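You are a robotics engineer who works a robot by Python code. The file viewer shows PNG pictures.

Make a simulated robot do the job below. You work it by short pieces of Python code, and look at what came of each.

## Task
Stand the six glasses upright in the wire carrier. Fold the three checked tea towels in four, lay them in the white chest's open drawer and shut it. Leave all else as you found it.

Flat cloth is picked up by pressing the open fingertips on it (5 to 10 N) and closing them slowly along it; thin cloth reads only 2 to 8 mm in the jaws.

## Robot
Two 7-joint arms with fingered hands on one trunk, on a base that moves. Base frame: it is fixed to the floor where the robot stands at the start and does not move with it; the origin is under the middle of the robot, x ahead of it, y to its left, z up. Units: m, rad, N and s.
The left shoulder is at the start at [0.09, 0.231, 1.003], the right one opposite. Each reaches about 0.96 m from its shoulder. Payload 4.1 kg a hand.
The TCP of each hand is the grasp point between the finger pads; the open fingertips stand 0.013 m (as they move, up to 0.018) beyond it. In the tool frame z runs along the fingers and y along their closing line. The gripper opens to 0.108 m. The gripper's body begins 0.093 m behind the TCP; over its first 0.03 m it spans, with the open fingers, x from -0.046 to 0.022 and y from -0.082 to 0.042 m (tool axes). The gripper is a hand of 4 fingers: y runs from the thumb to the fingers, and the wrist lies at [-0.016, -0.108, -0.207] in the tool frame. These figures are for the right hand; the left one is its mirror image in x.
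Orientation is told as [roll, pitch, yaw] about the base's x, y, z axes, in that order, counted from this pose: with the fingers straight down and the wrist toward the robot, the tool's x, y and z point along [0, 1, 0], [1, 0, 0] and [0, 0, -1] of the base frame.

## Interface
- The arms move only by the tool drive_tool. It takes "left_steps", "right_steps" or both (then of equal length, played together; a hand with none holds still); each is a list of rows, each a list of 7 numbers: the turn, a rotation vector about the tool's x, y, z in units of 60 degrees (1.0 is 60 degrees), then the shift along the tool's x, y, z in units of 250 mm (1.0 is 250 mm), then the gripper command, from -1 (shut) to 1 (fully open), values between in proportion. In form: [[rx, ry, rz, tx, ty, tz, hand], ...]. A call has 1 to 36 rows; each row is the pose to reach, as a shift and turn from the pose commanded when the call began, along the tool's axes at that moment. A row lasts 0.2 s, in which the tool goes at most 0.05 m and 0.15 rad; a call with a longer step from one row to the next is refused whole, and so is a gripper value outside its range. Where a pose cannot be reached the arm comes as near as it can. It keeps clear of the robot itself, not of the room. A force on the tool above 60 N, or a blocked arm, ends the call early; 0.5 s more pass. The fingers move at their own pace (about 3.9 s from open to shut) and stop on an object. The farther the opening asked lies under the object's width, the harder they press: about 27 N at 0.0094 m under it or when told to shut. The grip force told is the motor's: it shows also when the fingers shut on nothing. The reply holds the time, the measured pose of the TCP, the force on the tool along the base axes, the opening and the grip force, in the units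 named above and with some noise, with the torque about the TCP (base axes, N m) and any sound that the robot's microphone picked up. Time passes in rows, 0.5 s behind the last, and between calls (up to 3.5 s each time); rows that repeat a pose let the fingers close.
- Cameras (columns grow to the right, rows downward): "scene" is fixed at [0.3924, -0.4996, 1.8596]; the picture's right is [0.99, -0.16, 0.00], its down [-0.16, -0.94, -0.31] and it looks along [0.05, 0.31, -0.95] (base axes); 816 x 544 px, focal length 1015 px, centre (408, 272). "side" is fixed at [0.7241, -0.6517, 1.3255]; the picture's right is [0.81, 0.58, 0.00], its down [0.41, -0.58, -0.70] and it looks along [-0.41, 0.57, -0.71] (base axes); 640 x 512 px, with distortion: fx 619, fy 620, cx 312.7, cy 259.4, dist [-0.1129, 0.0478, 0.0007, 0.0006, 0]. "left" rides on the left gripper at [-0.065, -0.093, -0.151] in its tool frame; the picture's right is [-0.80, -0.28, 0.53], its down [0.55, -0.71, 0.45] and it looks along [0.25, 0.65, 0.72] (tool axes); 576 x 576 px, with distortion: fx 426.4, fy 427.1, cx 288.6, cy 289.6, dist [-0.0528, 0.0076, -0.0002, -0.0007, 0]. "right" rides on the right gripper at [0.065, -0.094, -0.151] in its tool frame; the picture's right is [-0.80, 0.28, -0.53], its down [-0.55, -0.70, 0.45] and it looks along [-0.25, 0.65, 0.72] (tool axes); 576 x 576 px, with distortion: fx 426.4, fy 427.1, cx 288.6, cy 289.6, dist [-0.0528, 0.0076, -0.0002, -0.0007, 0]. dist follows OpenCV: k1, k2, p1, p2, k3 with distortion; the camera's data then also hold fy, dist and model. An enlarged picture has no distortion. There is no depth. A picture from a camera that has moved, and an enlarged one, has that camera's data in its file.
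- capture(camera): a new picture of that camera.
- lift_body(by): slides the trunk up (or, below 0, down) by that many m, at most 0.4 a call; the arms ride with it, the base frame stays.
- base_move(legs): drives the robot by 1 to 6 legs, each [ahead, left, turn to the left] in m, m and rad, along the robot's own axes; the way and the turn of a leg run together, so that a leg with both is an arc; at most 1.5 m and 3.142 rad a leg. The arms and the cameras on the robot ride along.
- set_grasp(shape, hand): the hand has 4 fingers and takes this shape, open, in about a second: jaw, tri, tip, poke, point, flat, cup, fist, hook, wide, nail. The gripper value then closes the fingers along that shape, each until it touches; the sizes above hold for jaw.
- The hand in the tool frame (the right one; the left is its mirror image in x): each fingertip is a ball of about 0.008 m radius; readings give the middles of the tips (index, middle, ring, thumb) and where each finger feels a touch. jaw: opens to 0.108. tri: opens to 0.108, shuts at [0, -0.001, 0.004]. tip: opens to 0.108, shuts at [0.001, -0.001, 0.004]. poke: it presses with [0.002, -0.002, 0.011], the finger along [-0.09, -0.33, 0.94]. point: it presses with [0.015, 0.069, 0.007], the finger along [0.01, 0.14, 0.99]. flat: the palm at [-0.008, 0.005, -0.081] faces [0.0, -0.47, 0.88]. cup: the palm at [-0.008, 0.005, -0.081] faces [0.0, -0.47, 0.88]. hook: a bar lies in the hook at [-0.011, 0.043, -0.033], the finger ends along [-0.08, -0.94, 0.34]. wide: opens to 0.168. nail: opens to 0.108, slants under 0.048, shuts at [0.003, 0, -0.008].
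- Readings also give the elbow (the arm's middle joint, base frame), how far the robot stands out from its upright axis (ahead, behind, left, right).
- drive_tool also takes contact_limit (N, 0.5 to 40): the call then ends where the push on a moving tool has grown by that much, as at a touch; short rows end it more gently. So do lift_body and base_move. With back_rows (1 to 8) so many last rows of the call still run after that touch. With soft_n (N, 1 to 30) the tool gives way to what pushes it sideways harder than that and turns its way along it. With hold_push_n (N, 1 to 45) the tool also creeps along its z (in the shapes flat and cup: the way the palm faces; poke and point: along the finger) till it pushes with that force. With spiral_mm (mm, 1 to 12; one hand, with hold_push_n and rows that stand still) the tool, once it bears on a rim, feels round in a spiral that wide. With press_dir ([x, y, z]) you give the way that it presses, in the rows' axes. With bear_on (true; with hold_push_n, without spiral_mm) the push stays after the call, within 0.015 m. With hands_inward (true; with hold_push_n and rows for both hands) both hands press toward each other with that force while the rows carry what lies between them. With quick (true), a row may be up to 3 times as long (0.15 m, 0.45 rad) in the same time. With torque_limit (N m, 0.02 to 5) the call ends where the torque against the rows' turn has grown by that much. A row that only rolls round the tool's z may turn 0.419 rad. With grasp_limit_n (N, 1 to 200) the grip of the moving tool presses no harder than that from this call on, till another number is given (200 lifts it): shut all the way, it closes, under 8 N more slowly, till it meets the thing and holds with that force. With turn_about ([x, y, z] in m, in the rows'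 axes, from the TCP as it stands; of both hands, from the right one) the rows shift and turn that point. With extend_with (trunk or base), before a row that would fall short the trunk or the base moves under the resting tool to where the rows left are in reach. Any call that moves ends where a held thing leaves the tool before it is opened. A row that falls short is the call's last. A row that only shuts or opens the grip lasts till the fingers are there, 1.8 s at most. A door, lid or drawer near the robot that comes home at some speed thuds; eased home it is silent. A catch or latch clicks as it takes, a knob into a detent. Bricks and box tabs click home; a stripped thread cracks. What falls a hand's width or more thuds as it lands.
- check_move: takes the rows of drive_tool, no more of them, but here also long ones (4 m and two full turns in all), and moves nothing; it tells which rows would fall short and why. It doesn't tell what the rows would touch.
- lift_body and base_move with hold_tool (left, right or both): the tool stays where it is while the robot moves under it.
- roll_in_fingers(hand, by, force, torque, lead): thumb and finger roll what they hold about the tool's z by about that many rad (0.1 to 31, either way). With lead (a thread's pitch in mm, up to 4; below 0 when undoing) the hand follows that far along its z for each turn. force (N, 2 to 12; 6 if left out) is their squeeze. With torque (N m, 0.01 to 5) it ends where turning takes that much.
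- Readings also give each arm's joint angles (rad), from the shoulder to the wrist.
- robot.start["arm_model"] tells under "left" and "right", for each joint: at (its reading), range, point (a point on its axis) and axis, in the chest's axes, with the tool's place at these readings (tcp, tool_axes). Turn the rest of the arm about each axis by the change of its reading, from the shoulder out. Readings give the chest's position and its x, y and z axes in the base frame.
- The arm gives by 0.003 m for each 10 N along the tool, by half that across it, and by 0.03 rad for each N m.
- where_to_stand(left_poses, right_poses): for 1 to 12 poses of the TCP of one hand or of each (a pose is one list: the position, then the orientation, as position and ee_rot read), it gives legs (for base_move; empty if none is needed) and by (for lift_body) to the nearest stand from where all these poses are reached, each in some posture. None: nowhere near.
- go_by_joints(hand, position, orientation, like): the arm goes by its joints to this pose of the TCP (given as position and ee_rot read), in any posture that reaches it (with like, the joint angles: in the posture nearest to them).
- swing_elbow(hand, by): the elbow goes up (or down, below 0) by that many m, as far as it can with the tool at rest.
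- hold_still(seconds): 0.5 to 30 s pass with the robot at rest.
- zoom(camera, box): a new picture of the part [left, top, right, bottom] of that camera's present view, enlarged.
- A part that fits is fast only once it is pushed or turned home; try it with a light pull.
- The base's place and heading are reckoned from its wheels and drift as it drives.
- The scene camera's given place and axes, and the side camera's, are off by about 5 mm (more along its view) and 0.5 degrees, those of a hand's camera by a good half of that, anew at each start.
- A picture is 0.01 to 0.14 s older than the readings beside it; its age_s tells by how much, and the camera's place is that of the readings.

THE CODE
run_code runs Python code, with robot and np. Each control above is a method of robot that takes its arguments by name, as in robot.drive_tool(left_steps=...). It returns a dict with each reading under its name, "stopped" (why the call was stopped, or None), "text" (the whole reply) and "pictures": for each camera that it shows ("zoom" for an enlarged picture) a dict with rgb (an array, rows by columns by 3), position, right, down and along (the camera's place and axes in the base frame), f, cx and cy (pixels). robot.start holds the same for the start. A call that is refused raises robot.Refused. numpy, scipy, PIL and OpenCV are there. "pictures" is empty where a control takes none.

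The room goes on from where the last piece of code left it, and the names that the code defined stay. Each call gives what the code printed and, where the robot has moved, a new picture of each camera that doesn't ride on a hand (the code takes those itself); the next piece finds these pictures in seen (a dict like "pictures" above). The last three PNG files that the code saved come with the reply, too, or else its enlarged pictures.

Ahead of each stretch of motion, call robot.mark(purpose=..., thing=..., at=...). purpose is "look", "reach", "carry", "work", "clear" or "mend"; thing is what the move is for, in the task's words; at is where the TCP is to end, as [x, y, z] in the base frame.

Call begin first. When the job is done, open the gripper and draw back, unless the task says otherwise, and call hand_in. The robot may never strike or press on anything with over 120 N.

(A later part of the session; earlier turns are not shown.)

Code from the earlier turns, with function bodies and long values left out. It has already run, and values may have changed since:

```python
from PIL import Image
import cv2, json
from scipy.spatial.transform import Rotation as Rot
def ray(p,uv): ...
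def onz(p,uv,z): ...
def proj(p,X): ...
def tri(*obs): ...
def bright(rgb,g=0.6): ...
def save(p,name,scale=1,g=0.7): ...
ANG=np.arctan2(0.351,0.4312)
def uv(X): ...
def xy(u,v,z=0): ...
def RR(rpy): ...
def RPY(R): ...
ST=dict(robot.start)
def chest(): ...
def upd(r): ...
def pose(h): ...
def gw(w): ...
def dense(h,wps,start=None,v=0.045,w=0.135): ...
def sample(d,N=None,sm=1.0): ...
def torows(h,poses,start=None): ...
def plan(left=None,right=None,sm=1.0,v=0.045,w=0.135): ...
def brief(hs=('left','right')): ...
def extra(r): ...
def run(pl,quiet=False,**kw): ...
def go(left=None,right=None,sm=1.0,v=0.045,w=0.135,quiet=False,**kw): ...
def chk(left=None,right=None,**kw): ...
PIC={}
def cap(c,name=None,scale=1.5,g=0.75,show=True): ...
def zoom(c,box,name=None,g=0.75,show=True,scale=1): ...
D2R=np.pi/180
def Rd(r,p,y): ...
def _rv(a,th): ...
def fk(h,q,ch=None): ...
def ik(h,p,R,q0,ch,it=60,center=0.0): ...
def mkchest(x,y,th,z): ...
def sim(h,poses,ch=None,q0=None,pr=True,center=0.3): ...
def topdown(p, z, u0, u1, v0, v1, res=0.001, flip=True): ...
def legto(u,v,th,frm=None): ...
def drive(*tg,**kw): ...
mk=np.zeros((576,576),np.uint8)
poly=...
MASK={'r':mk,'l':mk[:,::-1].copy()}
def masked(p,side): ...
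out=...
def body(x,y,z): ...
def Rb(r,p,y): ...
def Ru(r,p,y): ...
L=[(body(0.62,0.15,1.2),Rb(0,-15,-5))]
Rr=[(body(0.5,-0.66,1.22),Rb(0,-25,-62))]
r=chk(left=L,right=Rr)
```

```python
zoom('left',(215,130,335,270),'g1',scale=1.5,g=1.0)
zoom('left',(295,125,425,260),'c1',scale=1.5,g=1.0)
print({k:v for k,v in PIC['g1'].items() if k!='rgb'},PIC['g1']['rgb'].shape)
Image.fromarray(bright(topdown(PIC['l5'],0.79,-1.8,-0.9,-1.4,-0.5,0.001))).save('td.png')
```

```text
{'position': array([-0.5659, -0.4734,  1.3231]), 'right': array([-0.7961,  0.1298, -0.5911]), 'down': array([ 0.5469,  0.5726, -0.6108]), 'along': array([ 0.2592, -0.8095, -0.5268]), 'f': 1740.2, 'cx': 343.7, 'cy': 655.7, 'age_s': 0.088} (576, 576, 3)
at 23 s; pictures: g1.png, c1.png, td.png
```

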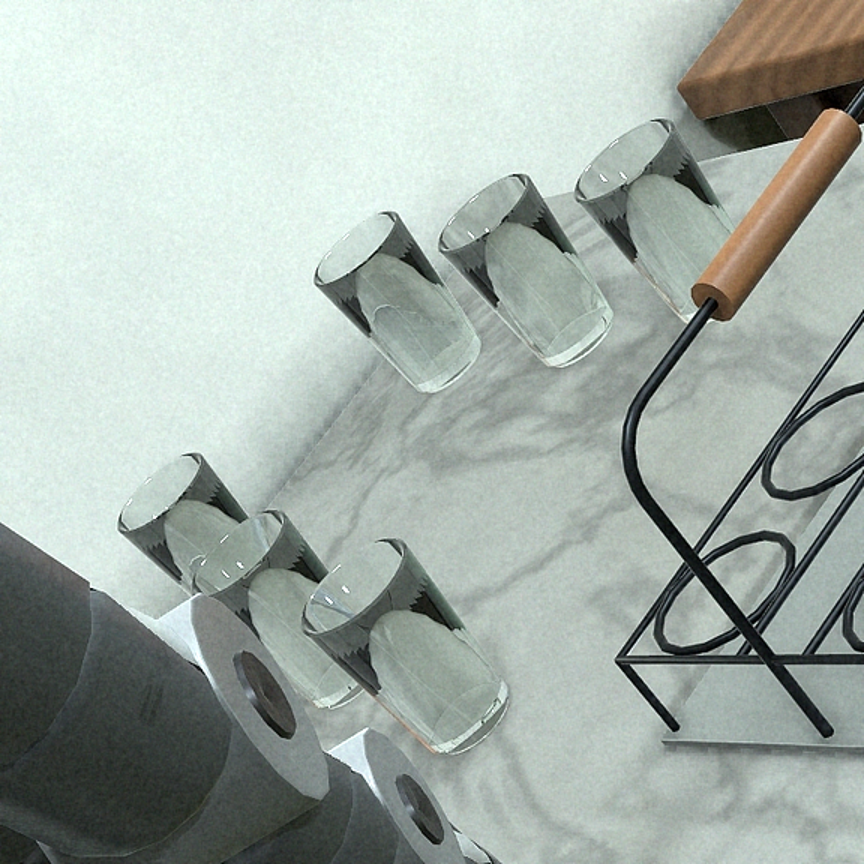

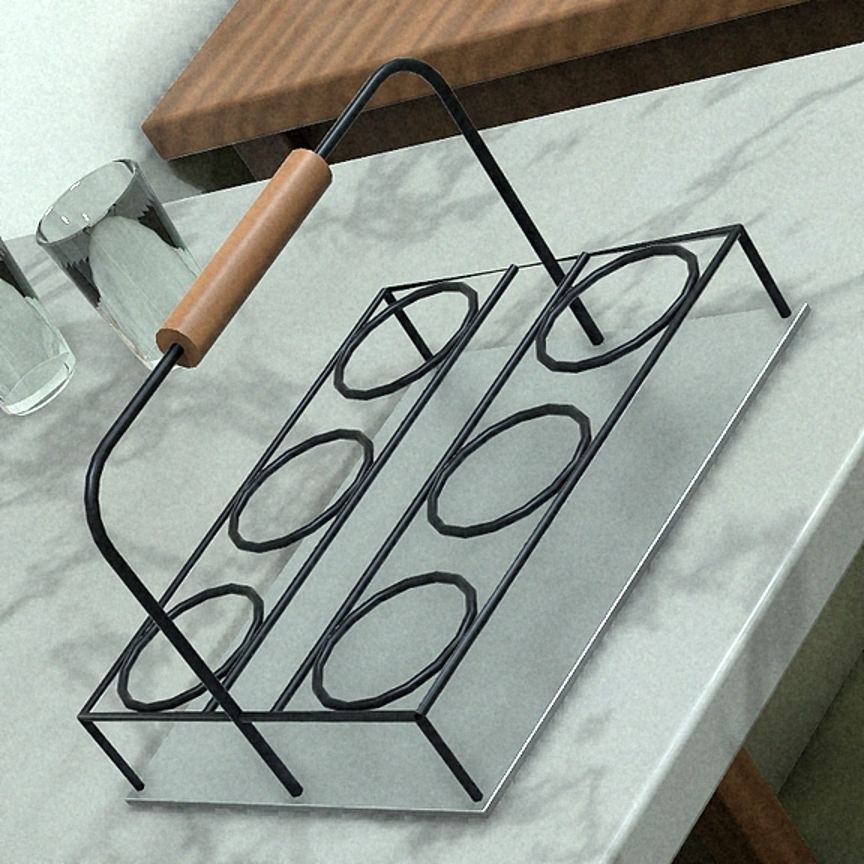

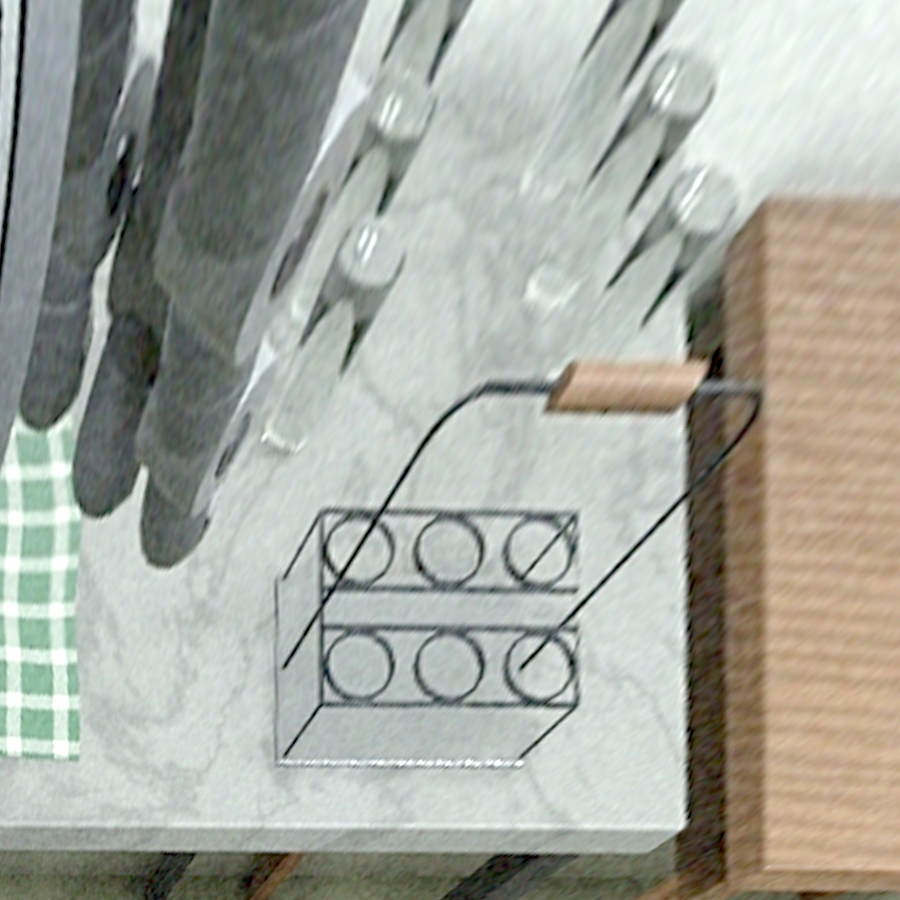

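```python
print('leg',uv(onz(PIC['l5'],np.array([(790,499),(812,501),(815,488),(838,415),(582,463)])/1.5,0)))
c1=PIC['c1'];g1=PIC['g1'];ZT=0.79
print('plate',uv(onz(c1,np.array([(127,801),(486,811),(808,304)])/1.5,ZT)))
print('feet',uv(onz(c1,np.array([(141,790),(298,794),(479,799),(787,315),(599,343)])/1.5,ZT)))
for h in (0.035,0.04,0.045,0.05): print(h,uv(onz(c1,np.array([(82,717),(421,716),(738,228),(385,289)])/1.5,ZT+h))[:,:2].round(3).tolist())
for h in (0.16,0.17,0.18,0.19): print(h,uv(onz(c1,np.array([(176,347),(315,163)])/1.5,ZT+h))[:,:2].round(3).tolist())
print('bottoms',uv(onz(g1,np.array([(467,718),(447,360),(578,335)])/1.5,ZT)))
for h in (0.08,0.09,0.1,0.11): print(h,uv(onz(g1,np.array([(353,587),(238,552),(160,493),(625,160),(483,213),(357,249)])/1.5,ZT+h))[:,:2].round(3).tolist())
```

```text
leg [[-1.5007 -0.6364  0.    ]
 [-1.5052 -0.5898  0.    ]
 [-1.5397 -0.5946  0.    ]
 [-1.7494 -0.6095  0.    ]
 [-1.5022 -1.244   0.    ]]
plate [[-1.175  -0.8214  0.79  ]
 [-1.1768 -0.635   0.79  ]
 [-1.4221 -0.6335  0.79  ]]
feet [[-1.1808 -0.8175  0.79  ]
 [-1.1815 -0.7296  0.79  ]
 [-1.182  -0.6415  0.79  ]
 [-1.4175 -0.6402  0.79  ]
 [-1.4164 -0.7275  0.79  ]]
0.035 [[-1.188, -0.828], [-1.188, -0.649], [-1.426, -0.648], [-1.426, -0.826]]
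0.04 [[-1.183, -0.82], [-1.184, -0.642], [-1.419, -0.642], [-1.419, -0.818]]
0.045 [[-1.179, -0.812], [-1.179, -0.636], [-1.413, -0.635], [-1.413, -0.81]]
0.05 [[-1.174, -0.804], [-1.175, -0.629], [-1.406, -0.629], [-1.406, -0.801]]
0.16 [[-1.242, -0.71], [-1.332, -0.707]]
0.17 [[-1.228, -0.692], [-1.316, -0.689]]
0.18 [[-1.215, -0.673], [-1.3, -0.67]]
0.19 [[-1.201, -0.654], [-1.284, -0.651]]
bottoms [[-1.1842 -0.9649  0.79  ]
 [-1.4434 -1.2222  0.79  ]
 [-1.4473 -1.1079  0.79  ]]
0.08 [[-1.189, -0.973], [-1.216, -1.098], [-1.264, -1.229], [-1.47, -1.017], [-1.453, -1.116], [-1.446, -1.226]]
0.09 [[-1.18, -0.951], [-1.205, -1.074], [-1.252, -1.202], [-1.454, -0.994], [-1.437, -1.092], [-1.43, -1.199]]
0.1 [[-1.17, -0.93], [-1.195, -1.05], [-1.24, -1.176], [-1.438, -0.972], [-1.421, -1.068], [-1.415, -1.172]]
0.11 [[-1.16, -0.909], [-1.184, -1.026], [-1.229, -1.149], [-1.422, -0.95], [-1.406, -1.043], [-1.399, -1.145]]
at 23 s; pictures: none, as the robot has not moved
```

```python
HD=ANG-np.pi/2   # heading that faces the marble table
def Rg(yaw,tilt=0,pitch=0):
    # yaw rel. to facing the marble table; tilt about the tool's closing line (y); pitch about tool x
    return RR([0,0,HD+yaw*D2R])@Rot.from_euler('y',tilt*D2R).as_matrix()@Rot.from_euler('x',-pitch*D2R).as_matrix()
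def chu(u,v,z,dh=0): 
    p=xy(u,v);return mkchest(p[0],p[1],HD+dh*D2R,z)
SEED={'left':[[1.74,1.17,-1.54,2.06,-2.2,1.09,-1.71],[1.0,1.5,-1.0,1.6,-1.0,0.3,-1.5],[1.939,0.532,-1.204,1.487,-1.803,1.607,-1.785]],
      'right':[[1.74,1.17,-1.54,2.06,2.2,1.09,1.71],[1.0,1.5,-1.0,1.6,1.0,-0.3,1.5],[0.77,1.98,-1.14,2.22,0.55,-1.34,2.01]]}
def best(h,p,R,ch):
    b=None
    for s in SEED[h]:
        q,e,mg,pts=ik(h,p,R,s,ch,it=40,center=0.3)
        sc_=mg if e<0.002 else -e*10
        if b is None or sc_>b[0]: b=(sc_,q,pts)
    return b
for t in (15,-15): 
    R=Rg(90,t);print(t,'right yaw90 wrist uv offset',uv(R@np.array([-0.016,-0.108,-0.207])))
print('pitch',uv(Rg(0,0,20)[:,2]))
for bu,bv,cz in [(-1.25,-0.3,1.2),(-1.22,-0.34,1.2),(-1.22,-0.34,1.3),(-1.3,-0.25,1.15),(-1.3,-0.2,1.12)]:
    ch=chu(bu,bv,cz);print('---',bu,bv,cz)
    for h,s in (('left',-1),('right',1)):
        o=[]
        for nm,(u,v) in dict(far1=(-1.25,-1.21),far2=(-1.44,-1.21),m1=(-1.205,-1.085),m2=(-1.445,-1.1)).items():
            o.append(nm+' %.2f'%max(best(h,xy(u,v,0.86),Rg(s*y,t*s),ch)[0] for y,t in ((0,0),(30,0),(30,-20),(30,20))))
        for u in (-1.217,-1.3,-1.383):
            o.append('F %.2f'%best(h,xy(u,-0.675,0.87),Rg(s*90,-15*s),ch)[0]+'/%.2f'%best(h,xy(u,-0.675,0.87),Rg(s*90,15*s),ch)[0]+' B %.2f'%best(h,xy(u,-0.785,0.87),Rg(s*90),ch)[0])
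        print(h,' | '.join(o))
```

```text
15 right yaw90 wrist uv offset [-0.108  -0.069   0.1958]
-15 right yaw90 wrist uv offset [-0.108   0.0381  0.2041]
pitch [ 0.     -0.342  -0.9397]
--- -1.25 -0.3 1.2
left far1 -2.02 | far2 -1.88 | m1 0.87 | m2 -0.33 | F 0.17/-1.64 B 0.18 | F 0.28/-1.19 B 0.24 | F 0.46/-0.90 B 0.27
right far1 -0.40 | far2 0.61 | m1 0.80 | m2 1.19 | F 0.06/0.32 B 0.40 | F -0.07/0.38 B 0.38 | F 0.00/0.48 B 0.64
--- -1.22 -0.34 1.2
left far1 -0.90 | far2 -1.40 | m1 0.85 | m2 -0.16 | F 0.10/-1.08 B 0.28 | F 0.24/-0.58 B 0.34 | F 0.44/-0.35 B 0.34
right far1 0.64 | far2 1.02 | m1 0.96 | m2 1.19 | F -0.35/0.28 B 0.31 | F -0.70/0.34 B 0.32 | F -0.50/0.38 B 0.53
--- -1.22 -0.34 1.3
left far1 -1.88 | far2 -1.40 | m1 0.76 | m2 -0.58 | F 0.15/0.31 B 0.33 | F 0.18/0.37 B 0.36 | F 0.24/0.37 B 0.34
right far1 -0.10 | far2 0.73 | m1 0.85 | m2 1.18 | F 0.14/0.33 B 0.43 | F 0.09/0.28 B 0.34 | F 0.11/0.55 B 0.56
--- -1.3 -0.25 1.15
left far1 -2.64 | far2 -2.38 | m1 0.61 | m2 -1.13 | F 0.24/-1.99 B -2.71 | F 0.31/-1.60 B -2.31 | F 0.45/-1.31 B -2.01
right far1 -1.11 | far2 -0.49 | m1 0.53 | m2 1.02 | F 0.18/0.40 B 0.58 | F 0.08/0.45 B 0.47 | F 0.08/0.57 B 0.65
--- -1.3 -0.2 1.12
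left far1 -1.13 | far2 -1.84 | m1 0.25 | m2 -1.52 | F 0.26/-2.16 B -2.99 | F 0.40/-1.84 B -2.65 | F 0.49/-1.62 B -2.43
right far1 -1.58 | far2 -0.98 | m1 -0.35 | m2 0.86 | F 0.28/0.54 B 0.74 | F 0.21/0.58 B 0.64 | F 0.18/0.71 B 0.75
at 23 s; pictures: none, as the robot has not moved
```

```python
robot.mark(purpose='reach',thing='glasses',at=list(map(float,xy(-1.08,-0.95,1.2))))
drive((-1.23,-0.33,HD))
cap('left','l6');cap('right','r6')
```

```text
legs [[0.954, -0.434, 0.582]]
t=29.6 stopped=None base=[-0.7315, -1.0347, -0.87] chestz=1.3248
 left: xyz=[-0.2181, -1.4102, 1.2014] uv=[-1.0594, -0.956, 1.2014] rpy=[0.003, -0.262, -0.967] F=[0.2, -0.8, -0.6] w=0.1075 gf=0.0 q=[2.267, 0.995, -2.211, 2.063, -2.224, 0.757, -1.323] elbow=[-0.82, -0.67, 1.6]
 right: xyz=[-0.9163, -1.8383, 1.221] uv=[-1.8711, -0.8472, 1.221] rpy=[0.003, -0.436, -1.956] F=[0.9, -1.2, -0.3] w=0.108 gf=0.2 q=[0.178, 2.065, -0.602, 2.213, 0.592, -1.264, 2.1] elbow=[-1.8, -0.44, 1.5]
base uv [-1.2205 -0.3407] rel heading -88.99317323833813
at 30 s; pictures: scene, side, l6.png, r6.png
```

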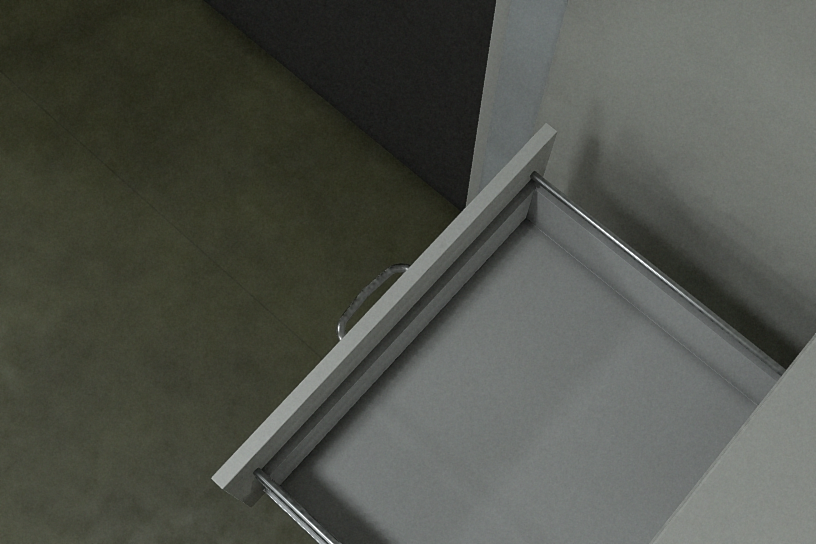

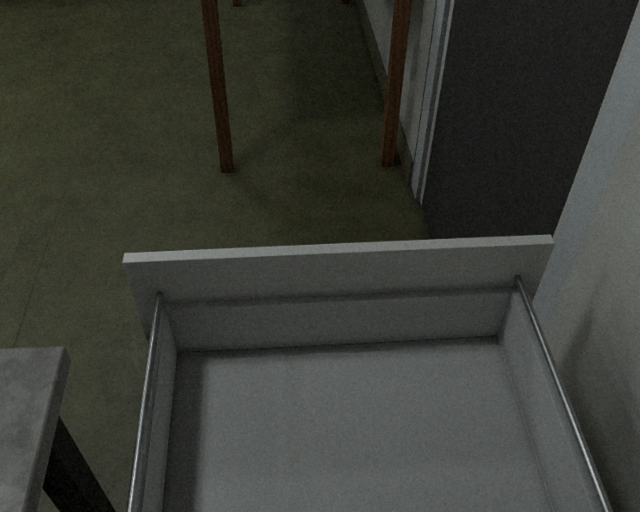

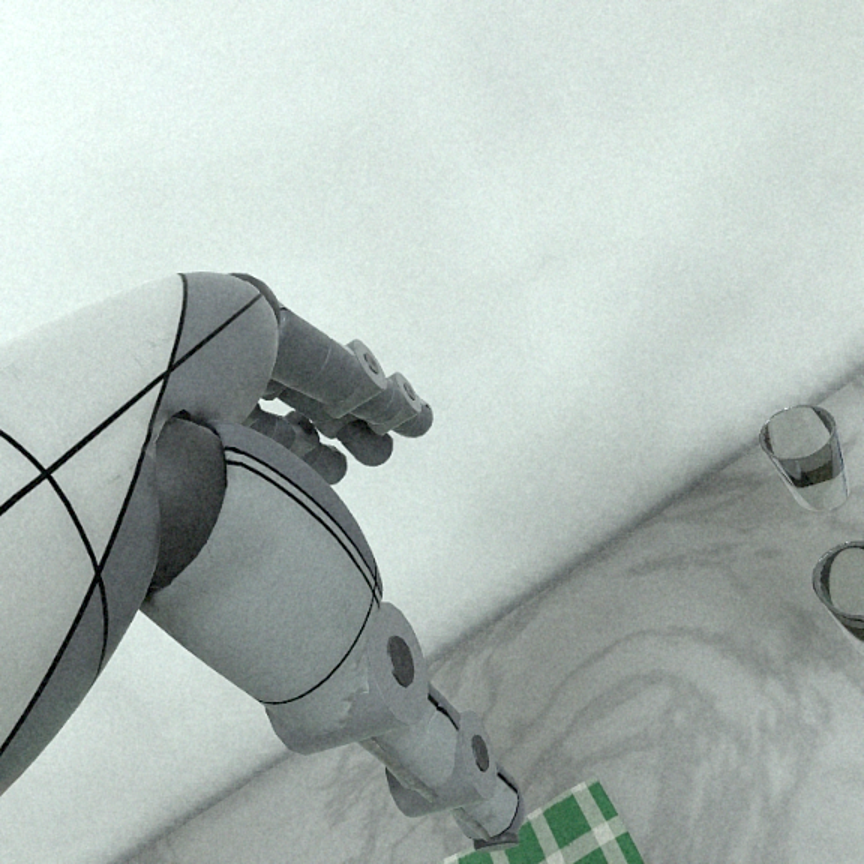

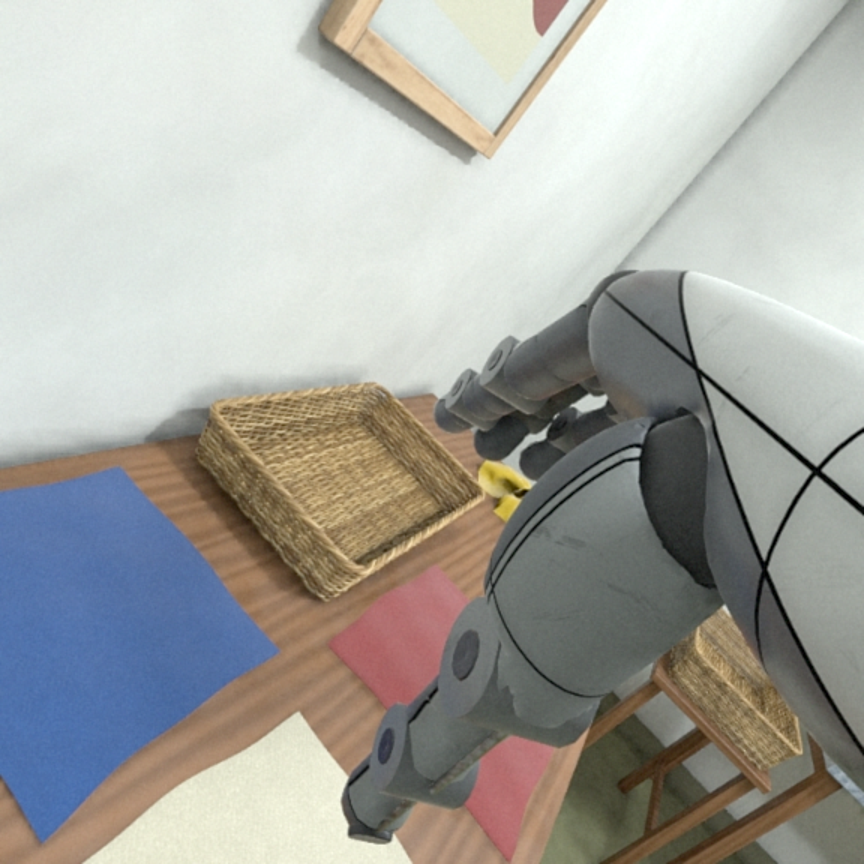

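```python
CAMT={'left':dict(p=np.array([-0.065,-0.093,-0.151])),'right':dict(p=np.array([0.065,-0.094,-0.151]))}
for h,n in (('left','l6'),('right','r6')):
    p,R=pose(h);c=PIC[n]
    CAMT[h]=dict(p=R.T@(c['position']-p),right=R.T@c['right'],down=R.T@c['down'],along=R.T@c['along']);print(h,CAMT[h])
def vcam(h,p,R):
    c=dict(PIC['l6']);t=CAMT[h]
    c.update(position=p+R@t['p'],right=R@t['right'],down=R@t['down'],along=R@t['along']);return c
def vis(h,p,R,pts):
    c=vcam(h,np.array(p),R);px=np.atleast_2d(proj(c,pts));d=np.atleast_2d(pts)-c['position'];ok=(d@c['along'])/np.linalg.norm(d,axis=1)>0.65
    ok&=(px>8).all(1)&(px<568).all(1);ii=np.clip(px,0,575).astype(int)
    return ok&(MASK[h[0]][ii[:,1],ii[:,0]]==0)
GL0={'L1':(-1.183,-0.96),'L2':(-1.21,-1.085),'L3':(-1.257,-1.213),'R1':(-1.46,-1.005),'R2':(-1.445,-1.104),'R3':(-1.437,-1.21)}
gp=np.array([xy(u,v,0.875) for u,v in GL0.values()]);rp=np.array([xy(u,v,0.83) for v in (-0.675,-0.785) for u in (-1.217,-1.3,-1.383)])
for h,s in (('right',1),('left',-1)):
    res=[]
    for du in (0.15,0.2,0.25,0.3):
      for v in (-0.8,-0.85,-0.9,-0.95,-1.0):
        for z in (1.05,1.1,1.15):
          for y in (20,35,50,65,80):
            for pt in (0,-15):
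              p=xy(-1.31-s*du,v,z);R=Rg(s*y,0,pt)
              res.append((vis(h,p,R,gp).sum()+vis(h,p,R,rp).sum(),vis(h,p,R,gp).astype(int),vis(h,p,R,rp).astype(int),du,v,z,y,pt))
    res.sort(key=lambda a:-a[0])
    for a in res[:14]: print(h,a)
```

```text
left {'p': array([-0.066 , -0.0925, -0.1517]), 'right': array([-0.7972, -0.2831,  0.5333]), 'down': array([ 0.5494, -0.7065,  0.4462]), 'along': array([0.2505, 0.6487, 0.7187])}
right {'p': array([ 0.0645, -0.0936, -0.1523]), 'right': array([-0.798 ,  0.2819, -0.5327]), 'down': array([-0.5484, -0.7063,  0.4478]), 'along': array([-0.25  ,  0.6495,  0.7181])}
right (np.int64(9), array([0, 0, 0, 1, 1, 1]), array([1, 1, 1, 1, 1, 1]), 0.15, -0.8, 1.05, 80, 0)
right (np.int64(9), array([0, 0, 0, 1, 1, 1]), array([1, 1, 1, 1, 1, 1]), 0.15, -0.8, 1.1, 80, 0)
right (np.int64(9), array([1, 0, 0, 0, 1, 1]), array([1, 1, 1, 1, 1, 1]), 0.15, -0.85, 1.05, 80, -15)
right (np.int64(9), array([1, 1, 1, 1, 0, 0]), array([0, 1, 1, 1, 1, 1]), 0.2, -0.8, 1.15, 50, -15)
right (np.int64(9), array([1, 1, 1, 0, 0, 0]), array([1, 1, 1, 1, 1, 1]), 0.25, -0.8, 1.05, 65, -15)
right (np.int64(9), array([1, 1, 1, 1, 1, 1]), array([0, 0, 0, 1, 1, 1]), 0.25, -0.8, 1.1, 35, -15)
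right (np.int64(9), array([1, 1, 0, 1, 0, 0]), array([1, 1, 1, 1, 1, 1]), 0.25, -0.8, 1.1, 65, 0)
right (np.int64(9), array([1, 1, 1, 1, 1, 1]), array([0, 0, 0, 1, 1, 1]), 0.25, -0.8, 1.15, 35, -15)
right (np.int64(9), array([1, 1, 0, 1, 0, 0]), array([1, 1, 1, 1, 1, 1]), 0.25, -0.8, 1.15, 65, -15)
right (np.int64(9), array([1, 1, 0, 1, 0, 0]), array([1, 1, 1, 1, 1, 1]), 0.25, -0.85, 1.15, 65, -15)
right (np.int64(9), array([1, 1, 0, 1, 0, 0]), array([1, 1, 1, 1, 1, 1]), 0.25, -0.9, 1.1, 80, -15)
right (np.int64(9), array([1, 1, 0, 1, 0, 0]), array([1, 1, 1, 1, 1, 1]), 0.25, -0.9, 1.15, 80, -15)
right (np.int64(9), array([1, 1, 0, 1, 1, 0]), array([1, 1, 0, 1, 1, 1]), 0.25, -0.95, 1.15, 80, -15)
right (np.int64(9), array([1, 1, 0, 1, 0, 0]), array([1, 1, 1, 1, 1, 1]), 0.3, -0.8, 1.1, 65, 0)
left (np.int64(10), array([1, 1, 1, 1, 1, 1]), array([1, 0, 0, 1, 1, 1]), 0.15, -0.8, 1.15, 20, -15)
left (np.int64(10), array([1, 0, 0, 1, 1, 1]), array([1, 1, 1, 1, 1, 1]), 0.25, -0.8, 1.15, 65, -15)
left (np.int64(10), array([1, 1, 1, 1, 1, 1]), array([1, 0, 0, 1, 1, 1]), 0.3, -0.8, 1.15, 50, -15)
left (np.int64(10), array([1, 1, 0, 1, 1, 0]), array([1, 1, 1, 1, 1, 1]), 0.3, -0.8, 1.15, 65, 0)
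left (np.int64(10), array([1, 0, 0, 1, 1, 1]), array([1, 1, 1, 1, 1, 1]), 0.3, -0.85, 1.1, 65, -15)
left (np.int64(10), array([1, 0, 0, 1, 1, 1]), array([1, 1, 1, 1, 1, 1]), 0.3, -0.85, 1.15, 65, -15)
left (np.int64(9), array([1, 0, 0, 1, 1, 1]), array([1, 1, 0, 1, 1, 1]), 0.15, -0.8, 1.15, 50, -15)
left (np.int64(9), array([0, 0, 0, 1, 1, 1]), array([1, 1, 1, 1, 1, 1]), 0.2, -0.8, 1.05, 65, -15)
left (np.int64(9), array([1, 1, 1, 1, 1, 1]), array([0, 0, 0, 1, 1, 1]), 0.2, -0.8, 1.1, 35, -15)
left (np.int64(9), array([1, 0, 0, 1, 1, 0]), array([1, 1, 1, 1, 1, 1]), 0.2, -0.8, 1.1, 65, -15)
left (np.int64(9), array([1, 0, 0, 1, 1, 1]), array([1, 1, 0, 1, 1, 1]), 0.2, -0.8, 1.15, 50, -15)
left (np.int64(9), array([1, 0, 0, 1, 1, 0]), array([1, 1, 1, 1, 1, 1]), 0.2, -0.8, 1.15, 65, -15)
left (np.int64(9), array([1, 0, 0, 1, 1, 0]), array([1, 1, 1, 1, 1, 1]), 0.25, -0.8, 1.05, 65, 0)
left (np.int64(9), array([0, 0, 0, 1, 1, 1]), array([1, 1, 1, 1, 1, 1]), 0.25, -0.8, 1.05, 65, -15)
at 30 s; pictures: none, as the robot has not moved
```

```python
L=[(xy(-1.06,-0.85,1.12),Rg(-58,0,-12))];Rr=[(xy(-1.58,-0.84,1.12),Rg(42,0,-12))]
for h,w in (('left',L),('right',Rr)): print(vis(h,w[0][0],w[0][1],gp),vis(h,w[0][0],w[0][1],rp))
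sim('left',plan(left=L)['left']);sim('right',plan(right=Rr)['right'])
r=chk(left=L,right=Rr)
if 'would fall short' not in r['text']:
    robot.mark(purpose='reach',thing='glasses',at=list(map(float,Rr[0][0])))
    go(left=L,right=Rr)
    cap('left','l7');cap('right','r7')
```

```text
[ True False False  True  True  True] [False False False  True  True  True]
[ True  True  True  True False False] [False False False  True  True  True]
left maxerr 0.0411 minmargin 0.00 endmargin 0.00 q [ 1.3   1.16 -1.21  1.93 -1.53  1.08 -3.  ] elbow uv [-0.7  -0.69  1.36] max u elbow -0.70
right maxerr 0.0000 minmargin 0.15 endmargin 0.23 q [ 0.55  1.57 -0.51  2.28  1.54 -1.12  0.16] elbow uv [-1.83 -0.52  1.35] max u elbow -1.80
rows 15 left hand would fall short: row 14, 15 (row 14: joint 7 at its end (1 is at the shoulder); short by 0.011 m and 0.087 rad; another posture of the arm reaches the last pose; with extend_with the robot looks for a place from which the rows are in reach)
left fingertips at the last pose, as now bent (base frame): [[-0.313, -1.383, 1.103], [-0.295, -1.39, 1.103], [-0.278, -1.396, 1.107], [-0.259, -1.275, 1.13]]
right fingertips at the last pose, as now bent (base frame): [[-0.635, -1.651, 1.102], [-0.637, -1.67, 1.102], [-0.639, -1.688, 1.106], [-0.755, -1.648, 1.13]]
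at 30 s; pictures: scene, side
```

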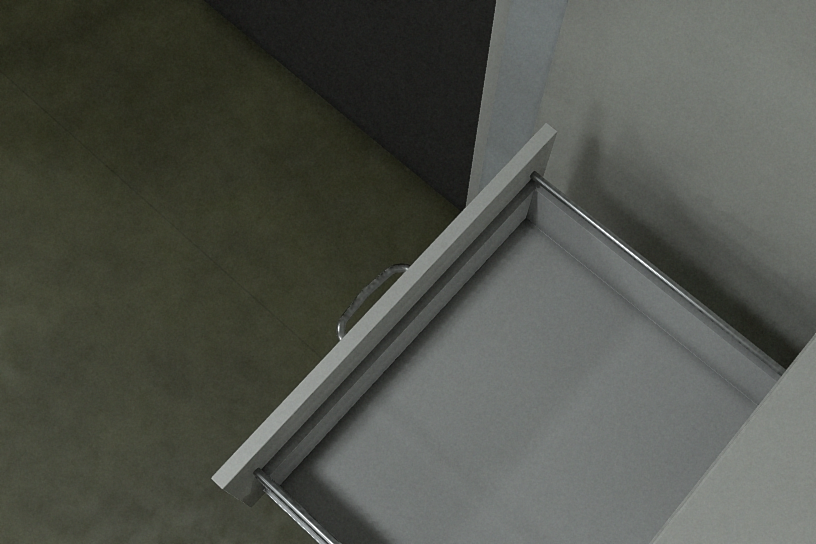

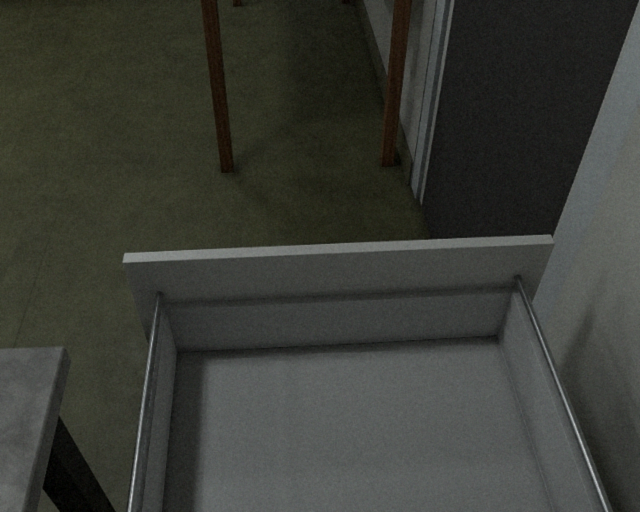

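```python
SEEDS=[[0.55,1.57,-0.51,2.28,1.54,-1.12,0.16],[0.8,1.5,-0.8,1.5,1.2,-0.8,1.2],[0.77,1.98,-1.14,2.22,0.55,-1.34,2.01]]
SEED={'left':SEEDS,'right':SEEDS}
b=best('left',L[0][0],L[0][1],chest());print(b[0],b[1])
q0=np.array(ST['left_joint angles'])
print(np.array([uv(fk('left',q0+(b[1]-q0)*t,chest())[0]) for t in np.linspace(0,1,9)]))
robot.mark(purpose='reach',thing='glasses',at=list(map(float,L[0][0])))
try:
    r=upd(robot.go_by_joints(hand='left',position=list(map(float,L[0][0])),orientation=list(map(float,RPY(L[0][1]))),like=list(map(float,b[1]))));extra(r);brief(('left',))
except robot.Refused as e: print('refused',e)
robot.mark(purpose='reach',thing='glasses',at=list(map(float,Rr[0][0])))
go(right=Rr)
cap('left','l7');cap('right','r7')
```

```text
0.1886521267134902 [ 1.1336  1.1396 -1.0279  2.3246  1.3827 -1.2163  0.4008]
[[-1.0575 -0.9538  1.203 ]
 [-1.1754 -0.851   1.1804]
 [-1.2707 -0.7953  1.2447]
 [-1.3109 -0.8126  1.3371]
 [-1.2906 -0.8838  1.3919]
 [-1.2299 -0.9592  1.374 ]
 [-1.1587 -0.9891  1.2936]
 [-1.1001 -0.9495  1.1931]
 [-1.06   -0.85    1.12  ]]
t=34.1 stopped=None base=[-0.7315, -1.0347, -0.87] chestz=1.3247
 left: xyz=[-0.2857, -1.3278, 1.1196] uv=[-1.0598, -0.8494, 1.1196] rpy=[0.003, 0.211, -1.899] F=[1.0, -0.6, 0.4] w=0.1078 gf=0.1 q=[1.121, 1.147, -1.012, 2.342, 1.377, -1.225, 0.407] elbow=[-0.69, -0.67, 1.32]
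  >> right joints allow a turn about the tool's z of: [0.175, -1.222]
t=37.7 stopped=None base=[-0.7315, -1.0347, -0.87] chestz=1.3244
 right: xyz=[-0.6945, -1.6485, 1.1203] uv=[-1.5793, -0.84, 1.1203] rpy=[-0.004, 0.211, -0.154] F=[-0.8, 0.9, 0.8] w=0.108 gf=0.0 q=[-0.609, 2.557, -0.075, 2.053, 0.115, 0.298, 1.714] elbow=[-1.68, -0.57, 1.59]
at 38 s; pictures: scene, side, l7.png, r7.png
```

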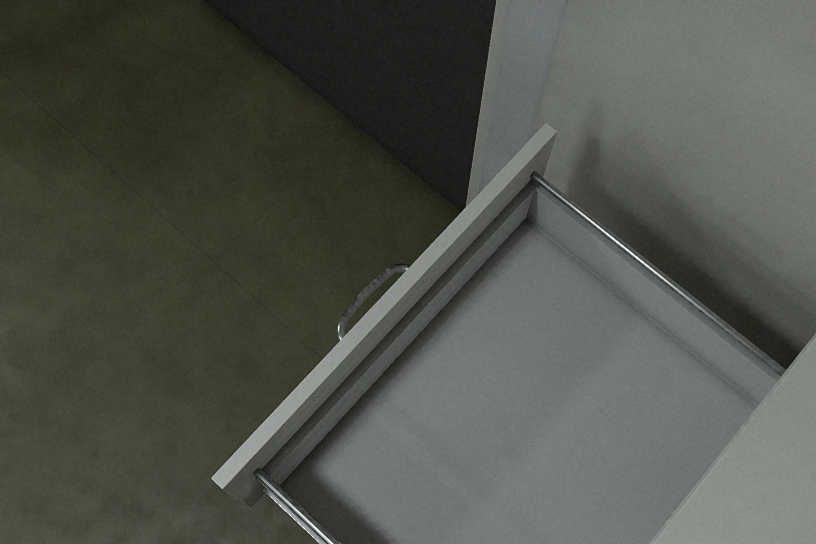

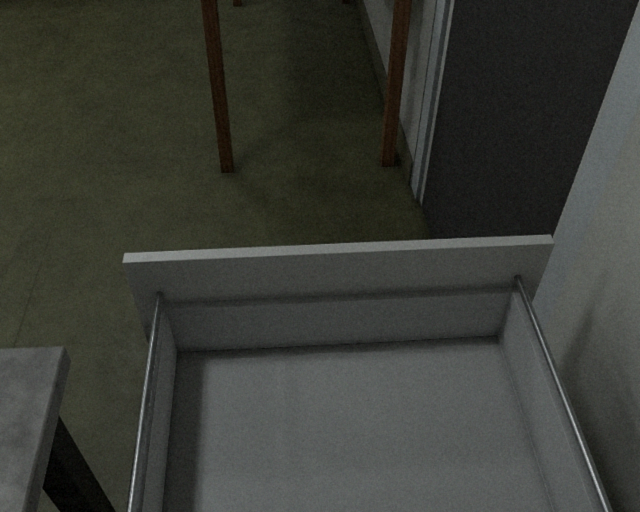

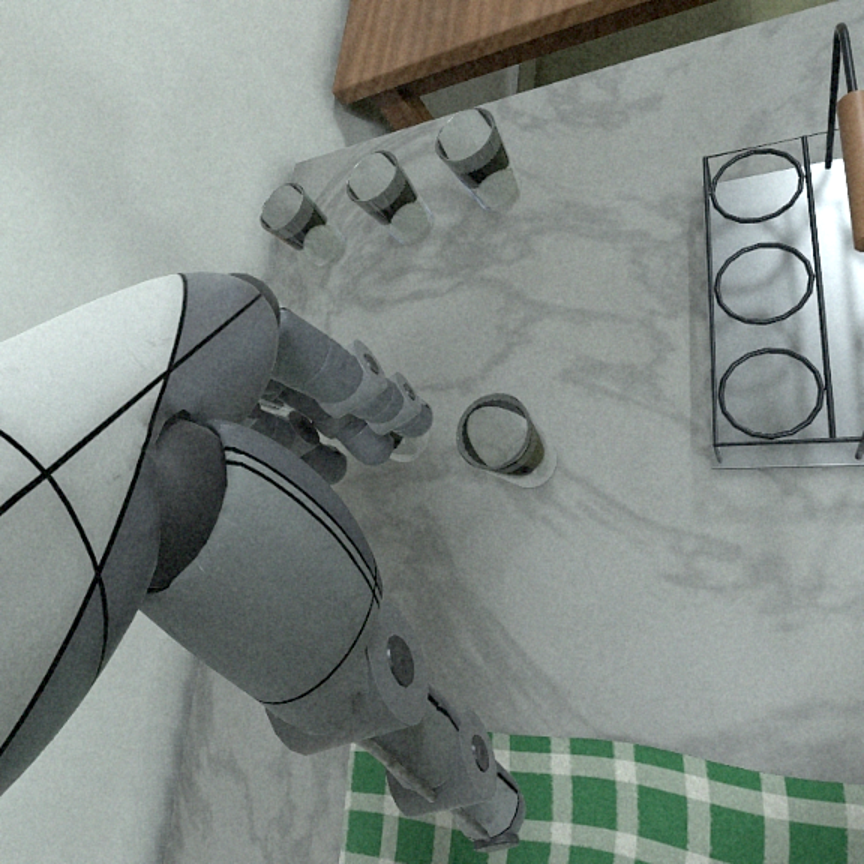

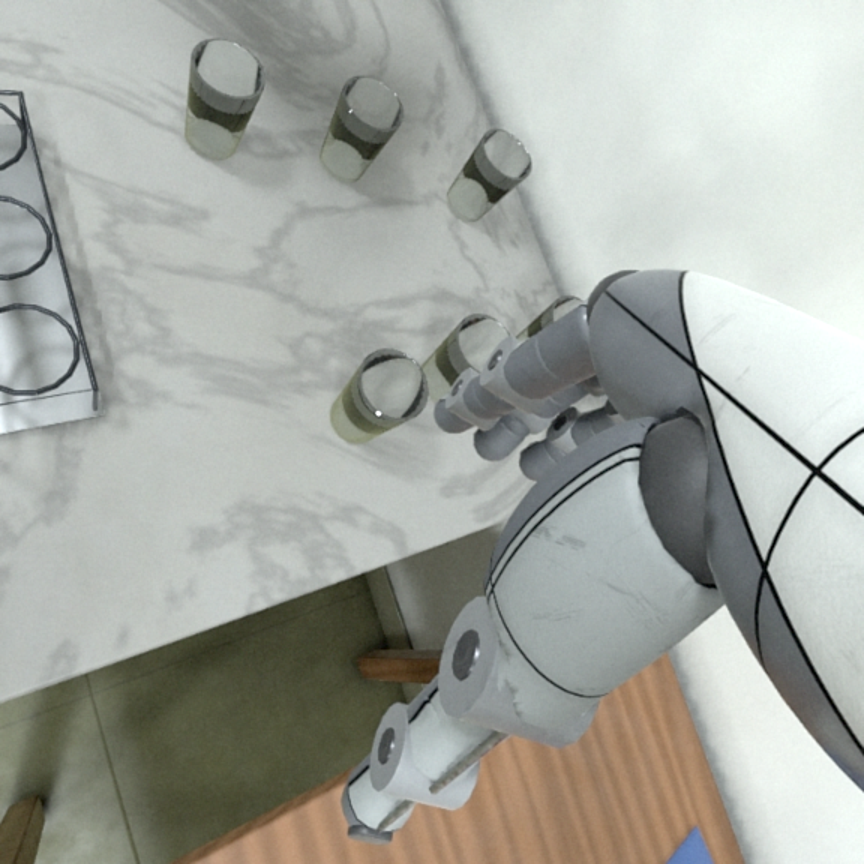

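```python
zoom('left',(165,50,365,250),'l7a',scale=1.5,g=1.0)
zoom('left',(280,240,390,350),'l7b',show=False)
zoom('left',(376,60,576,330),'l7c',scale=1.5,g=1.0)
zoom('right',(115,10,365,170),'r7a',scale=1.5,g=1.0)
zoom('right',(210,190,360,310),'r7b',show=False)
zoom('right',(0,50,240,300),'r7c',show=False)
```

```text
at 38 s; pictures: l7a.png, l7c.png, r7a.png
```

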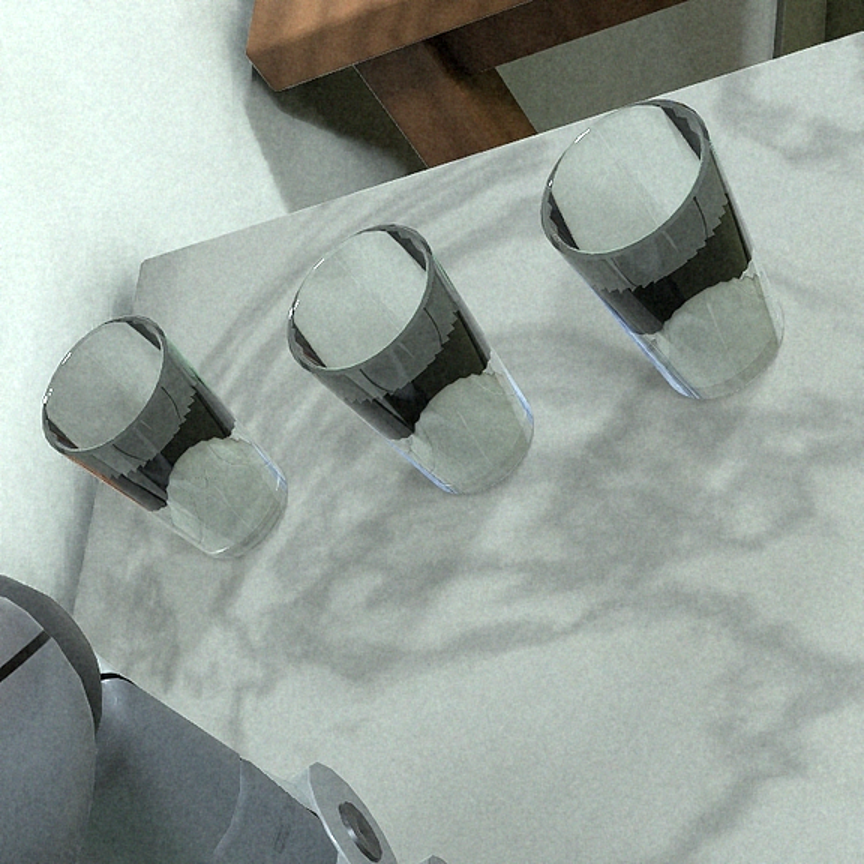

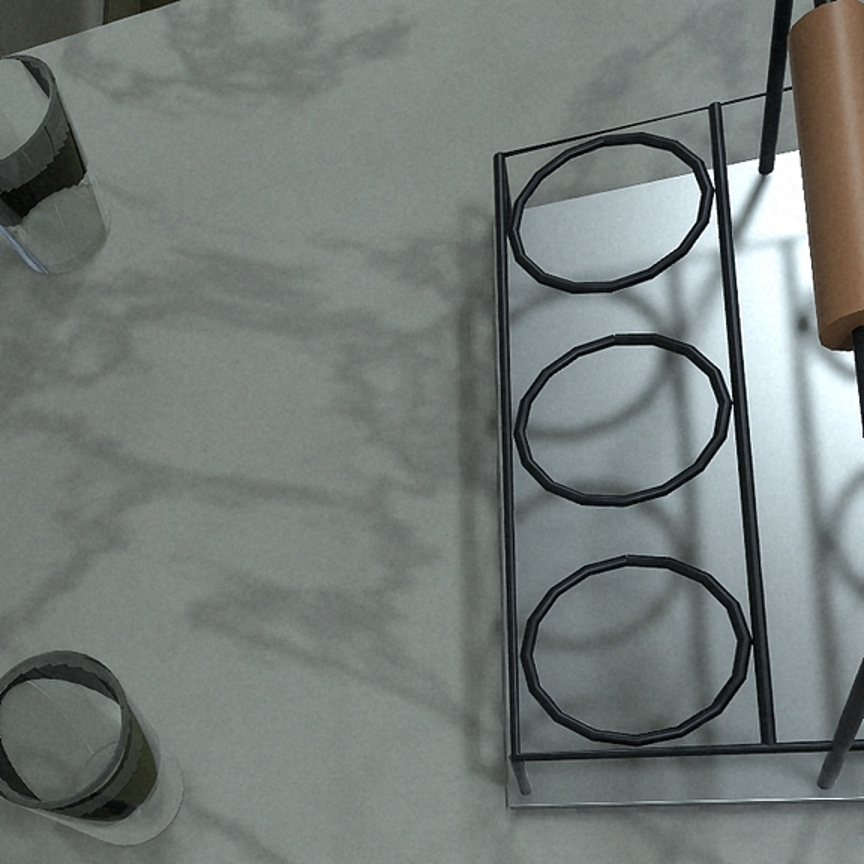

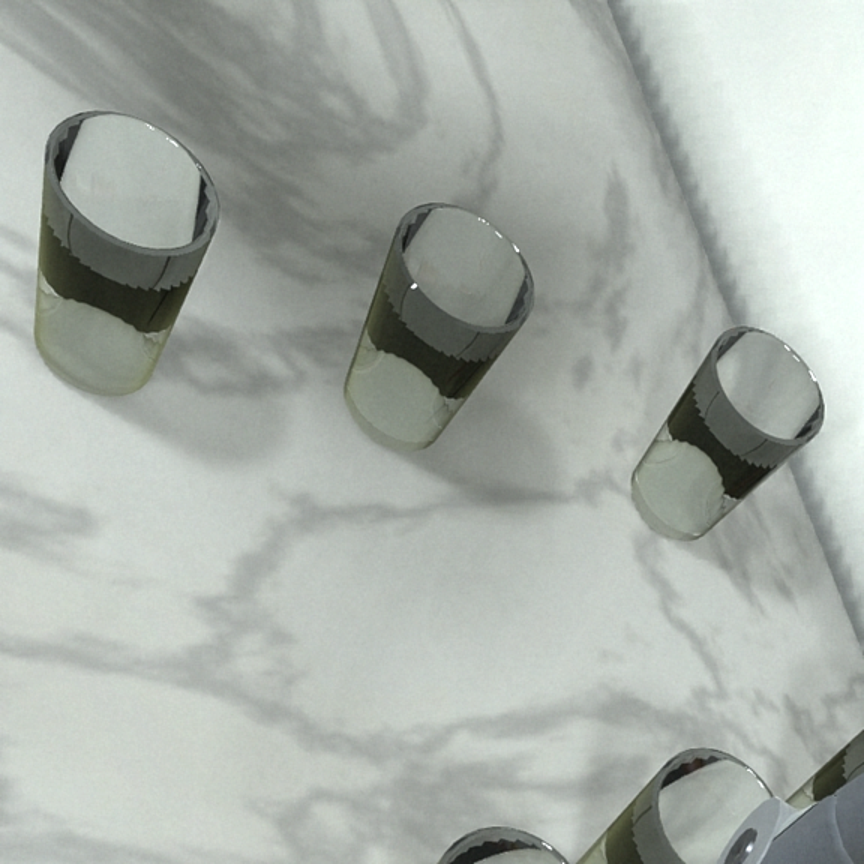

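```python
for n in ('l7b','r7b','r7c'): save(PIC[n],n+'.png',1.5,1.0)
```

```text
at 38 s; pictures: l7b.png, r7b.png, r7c.png
```

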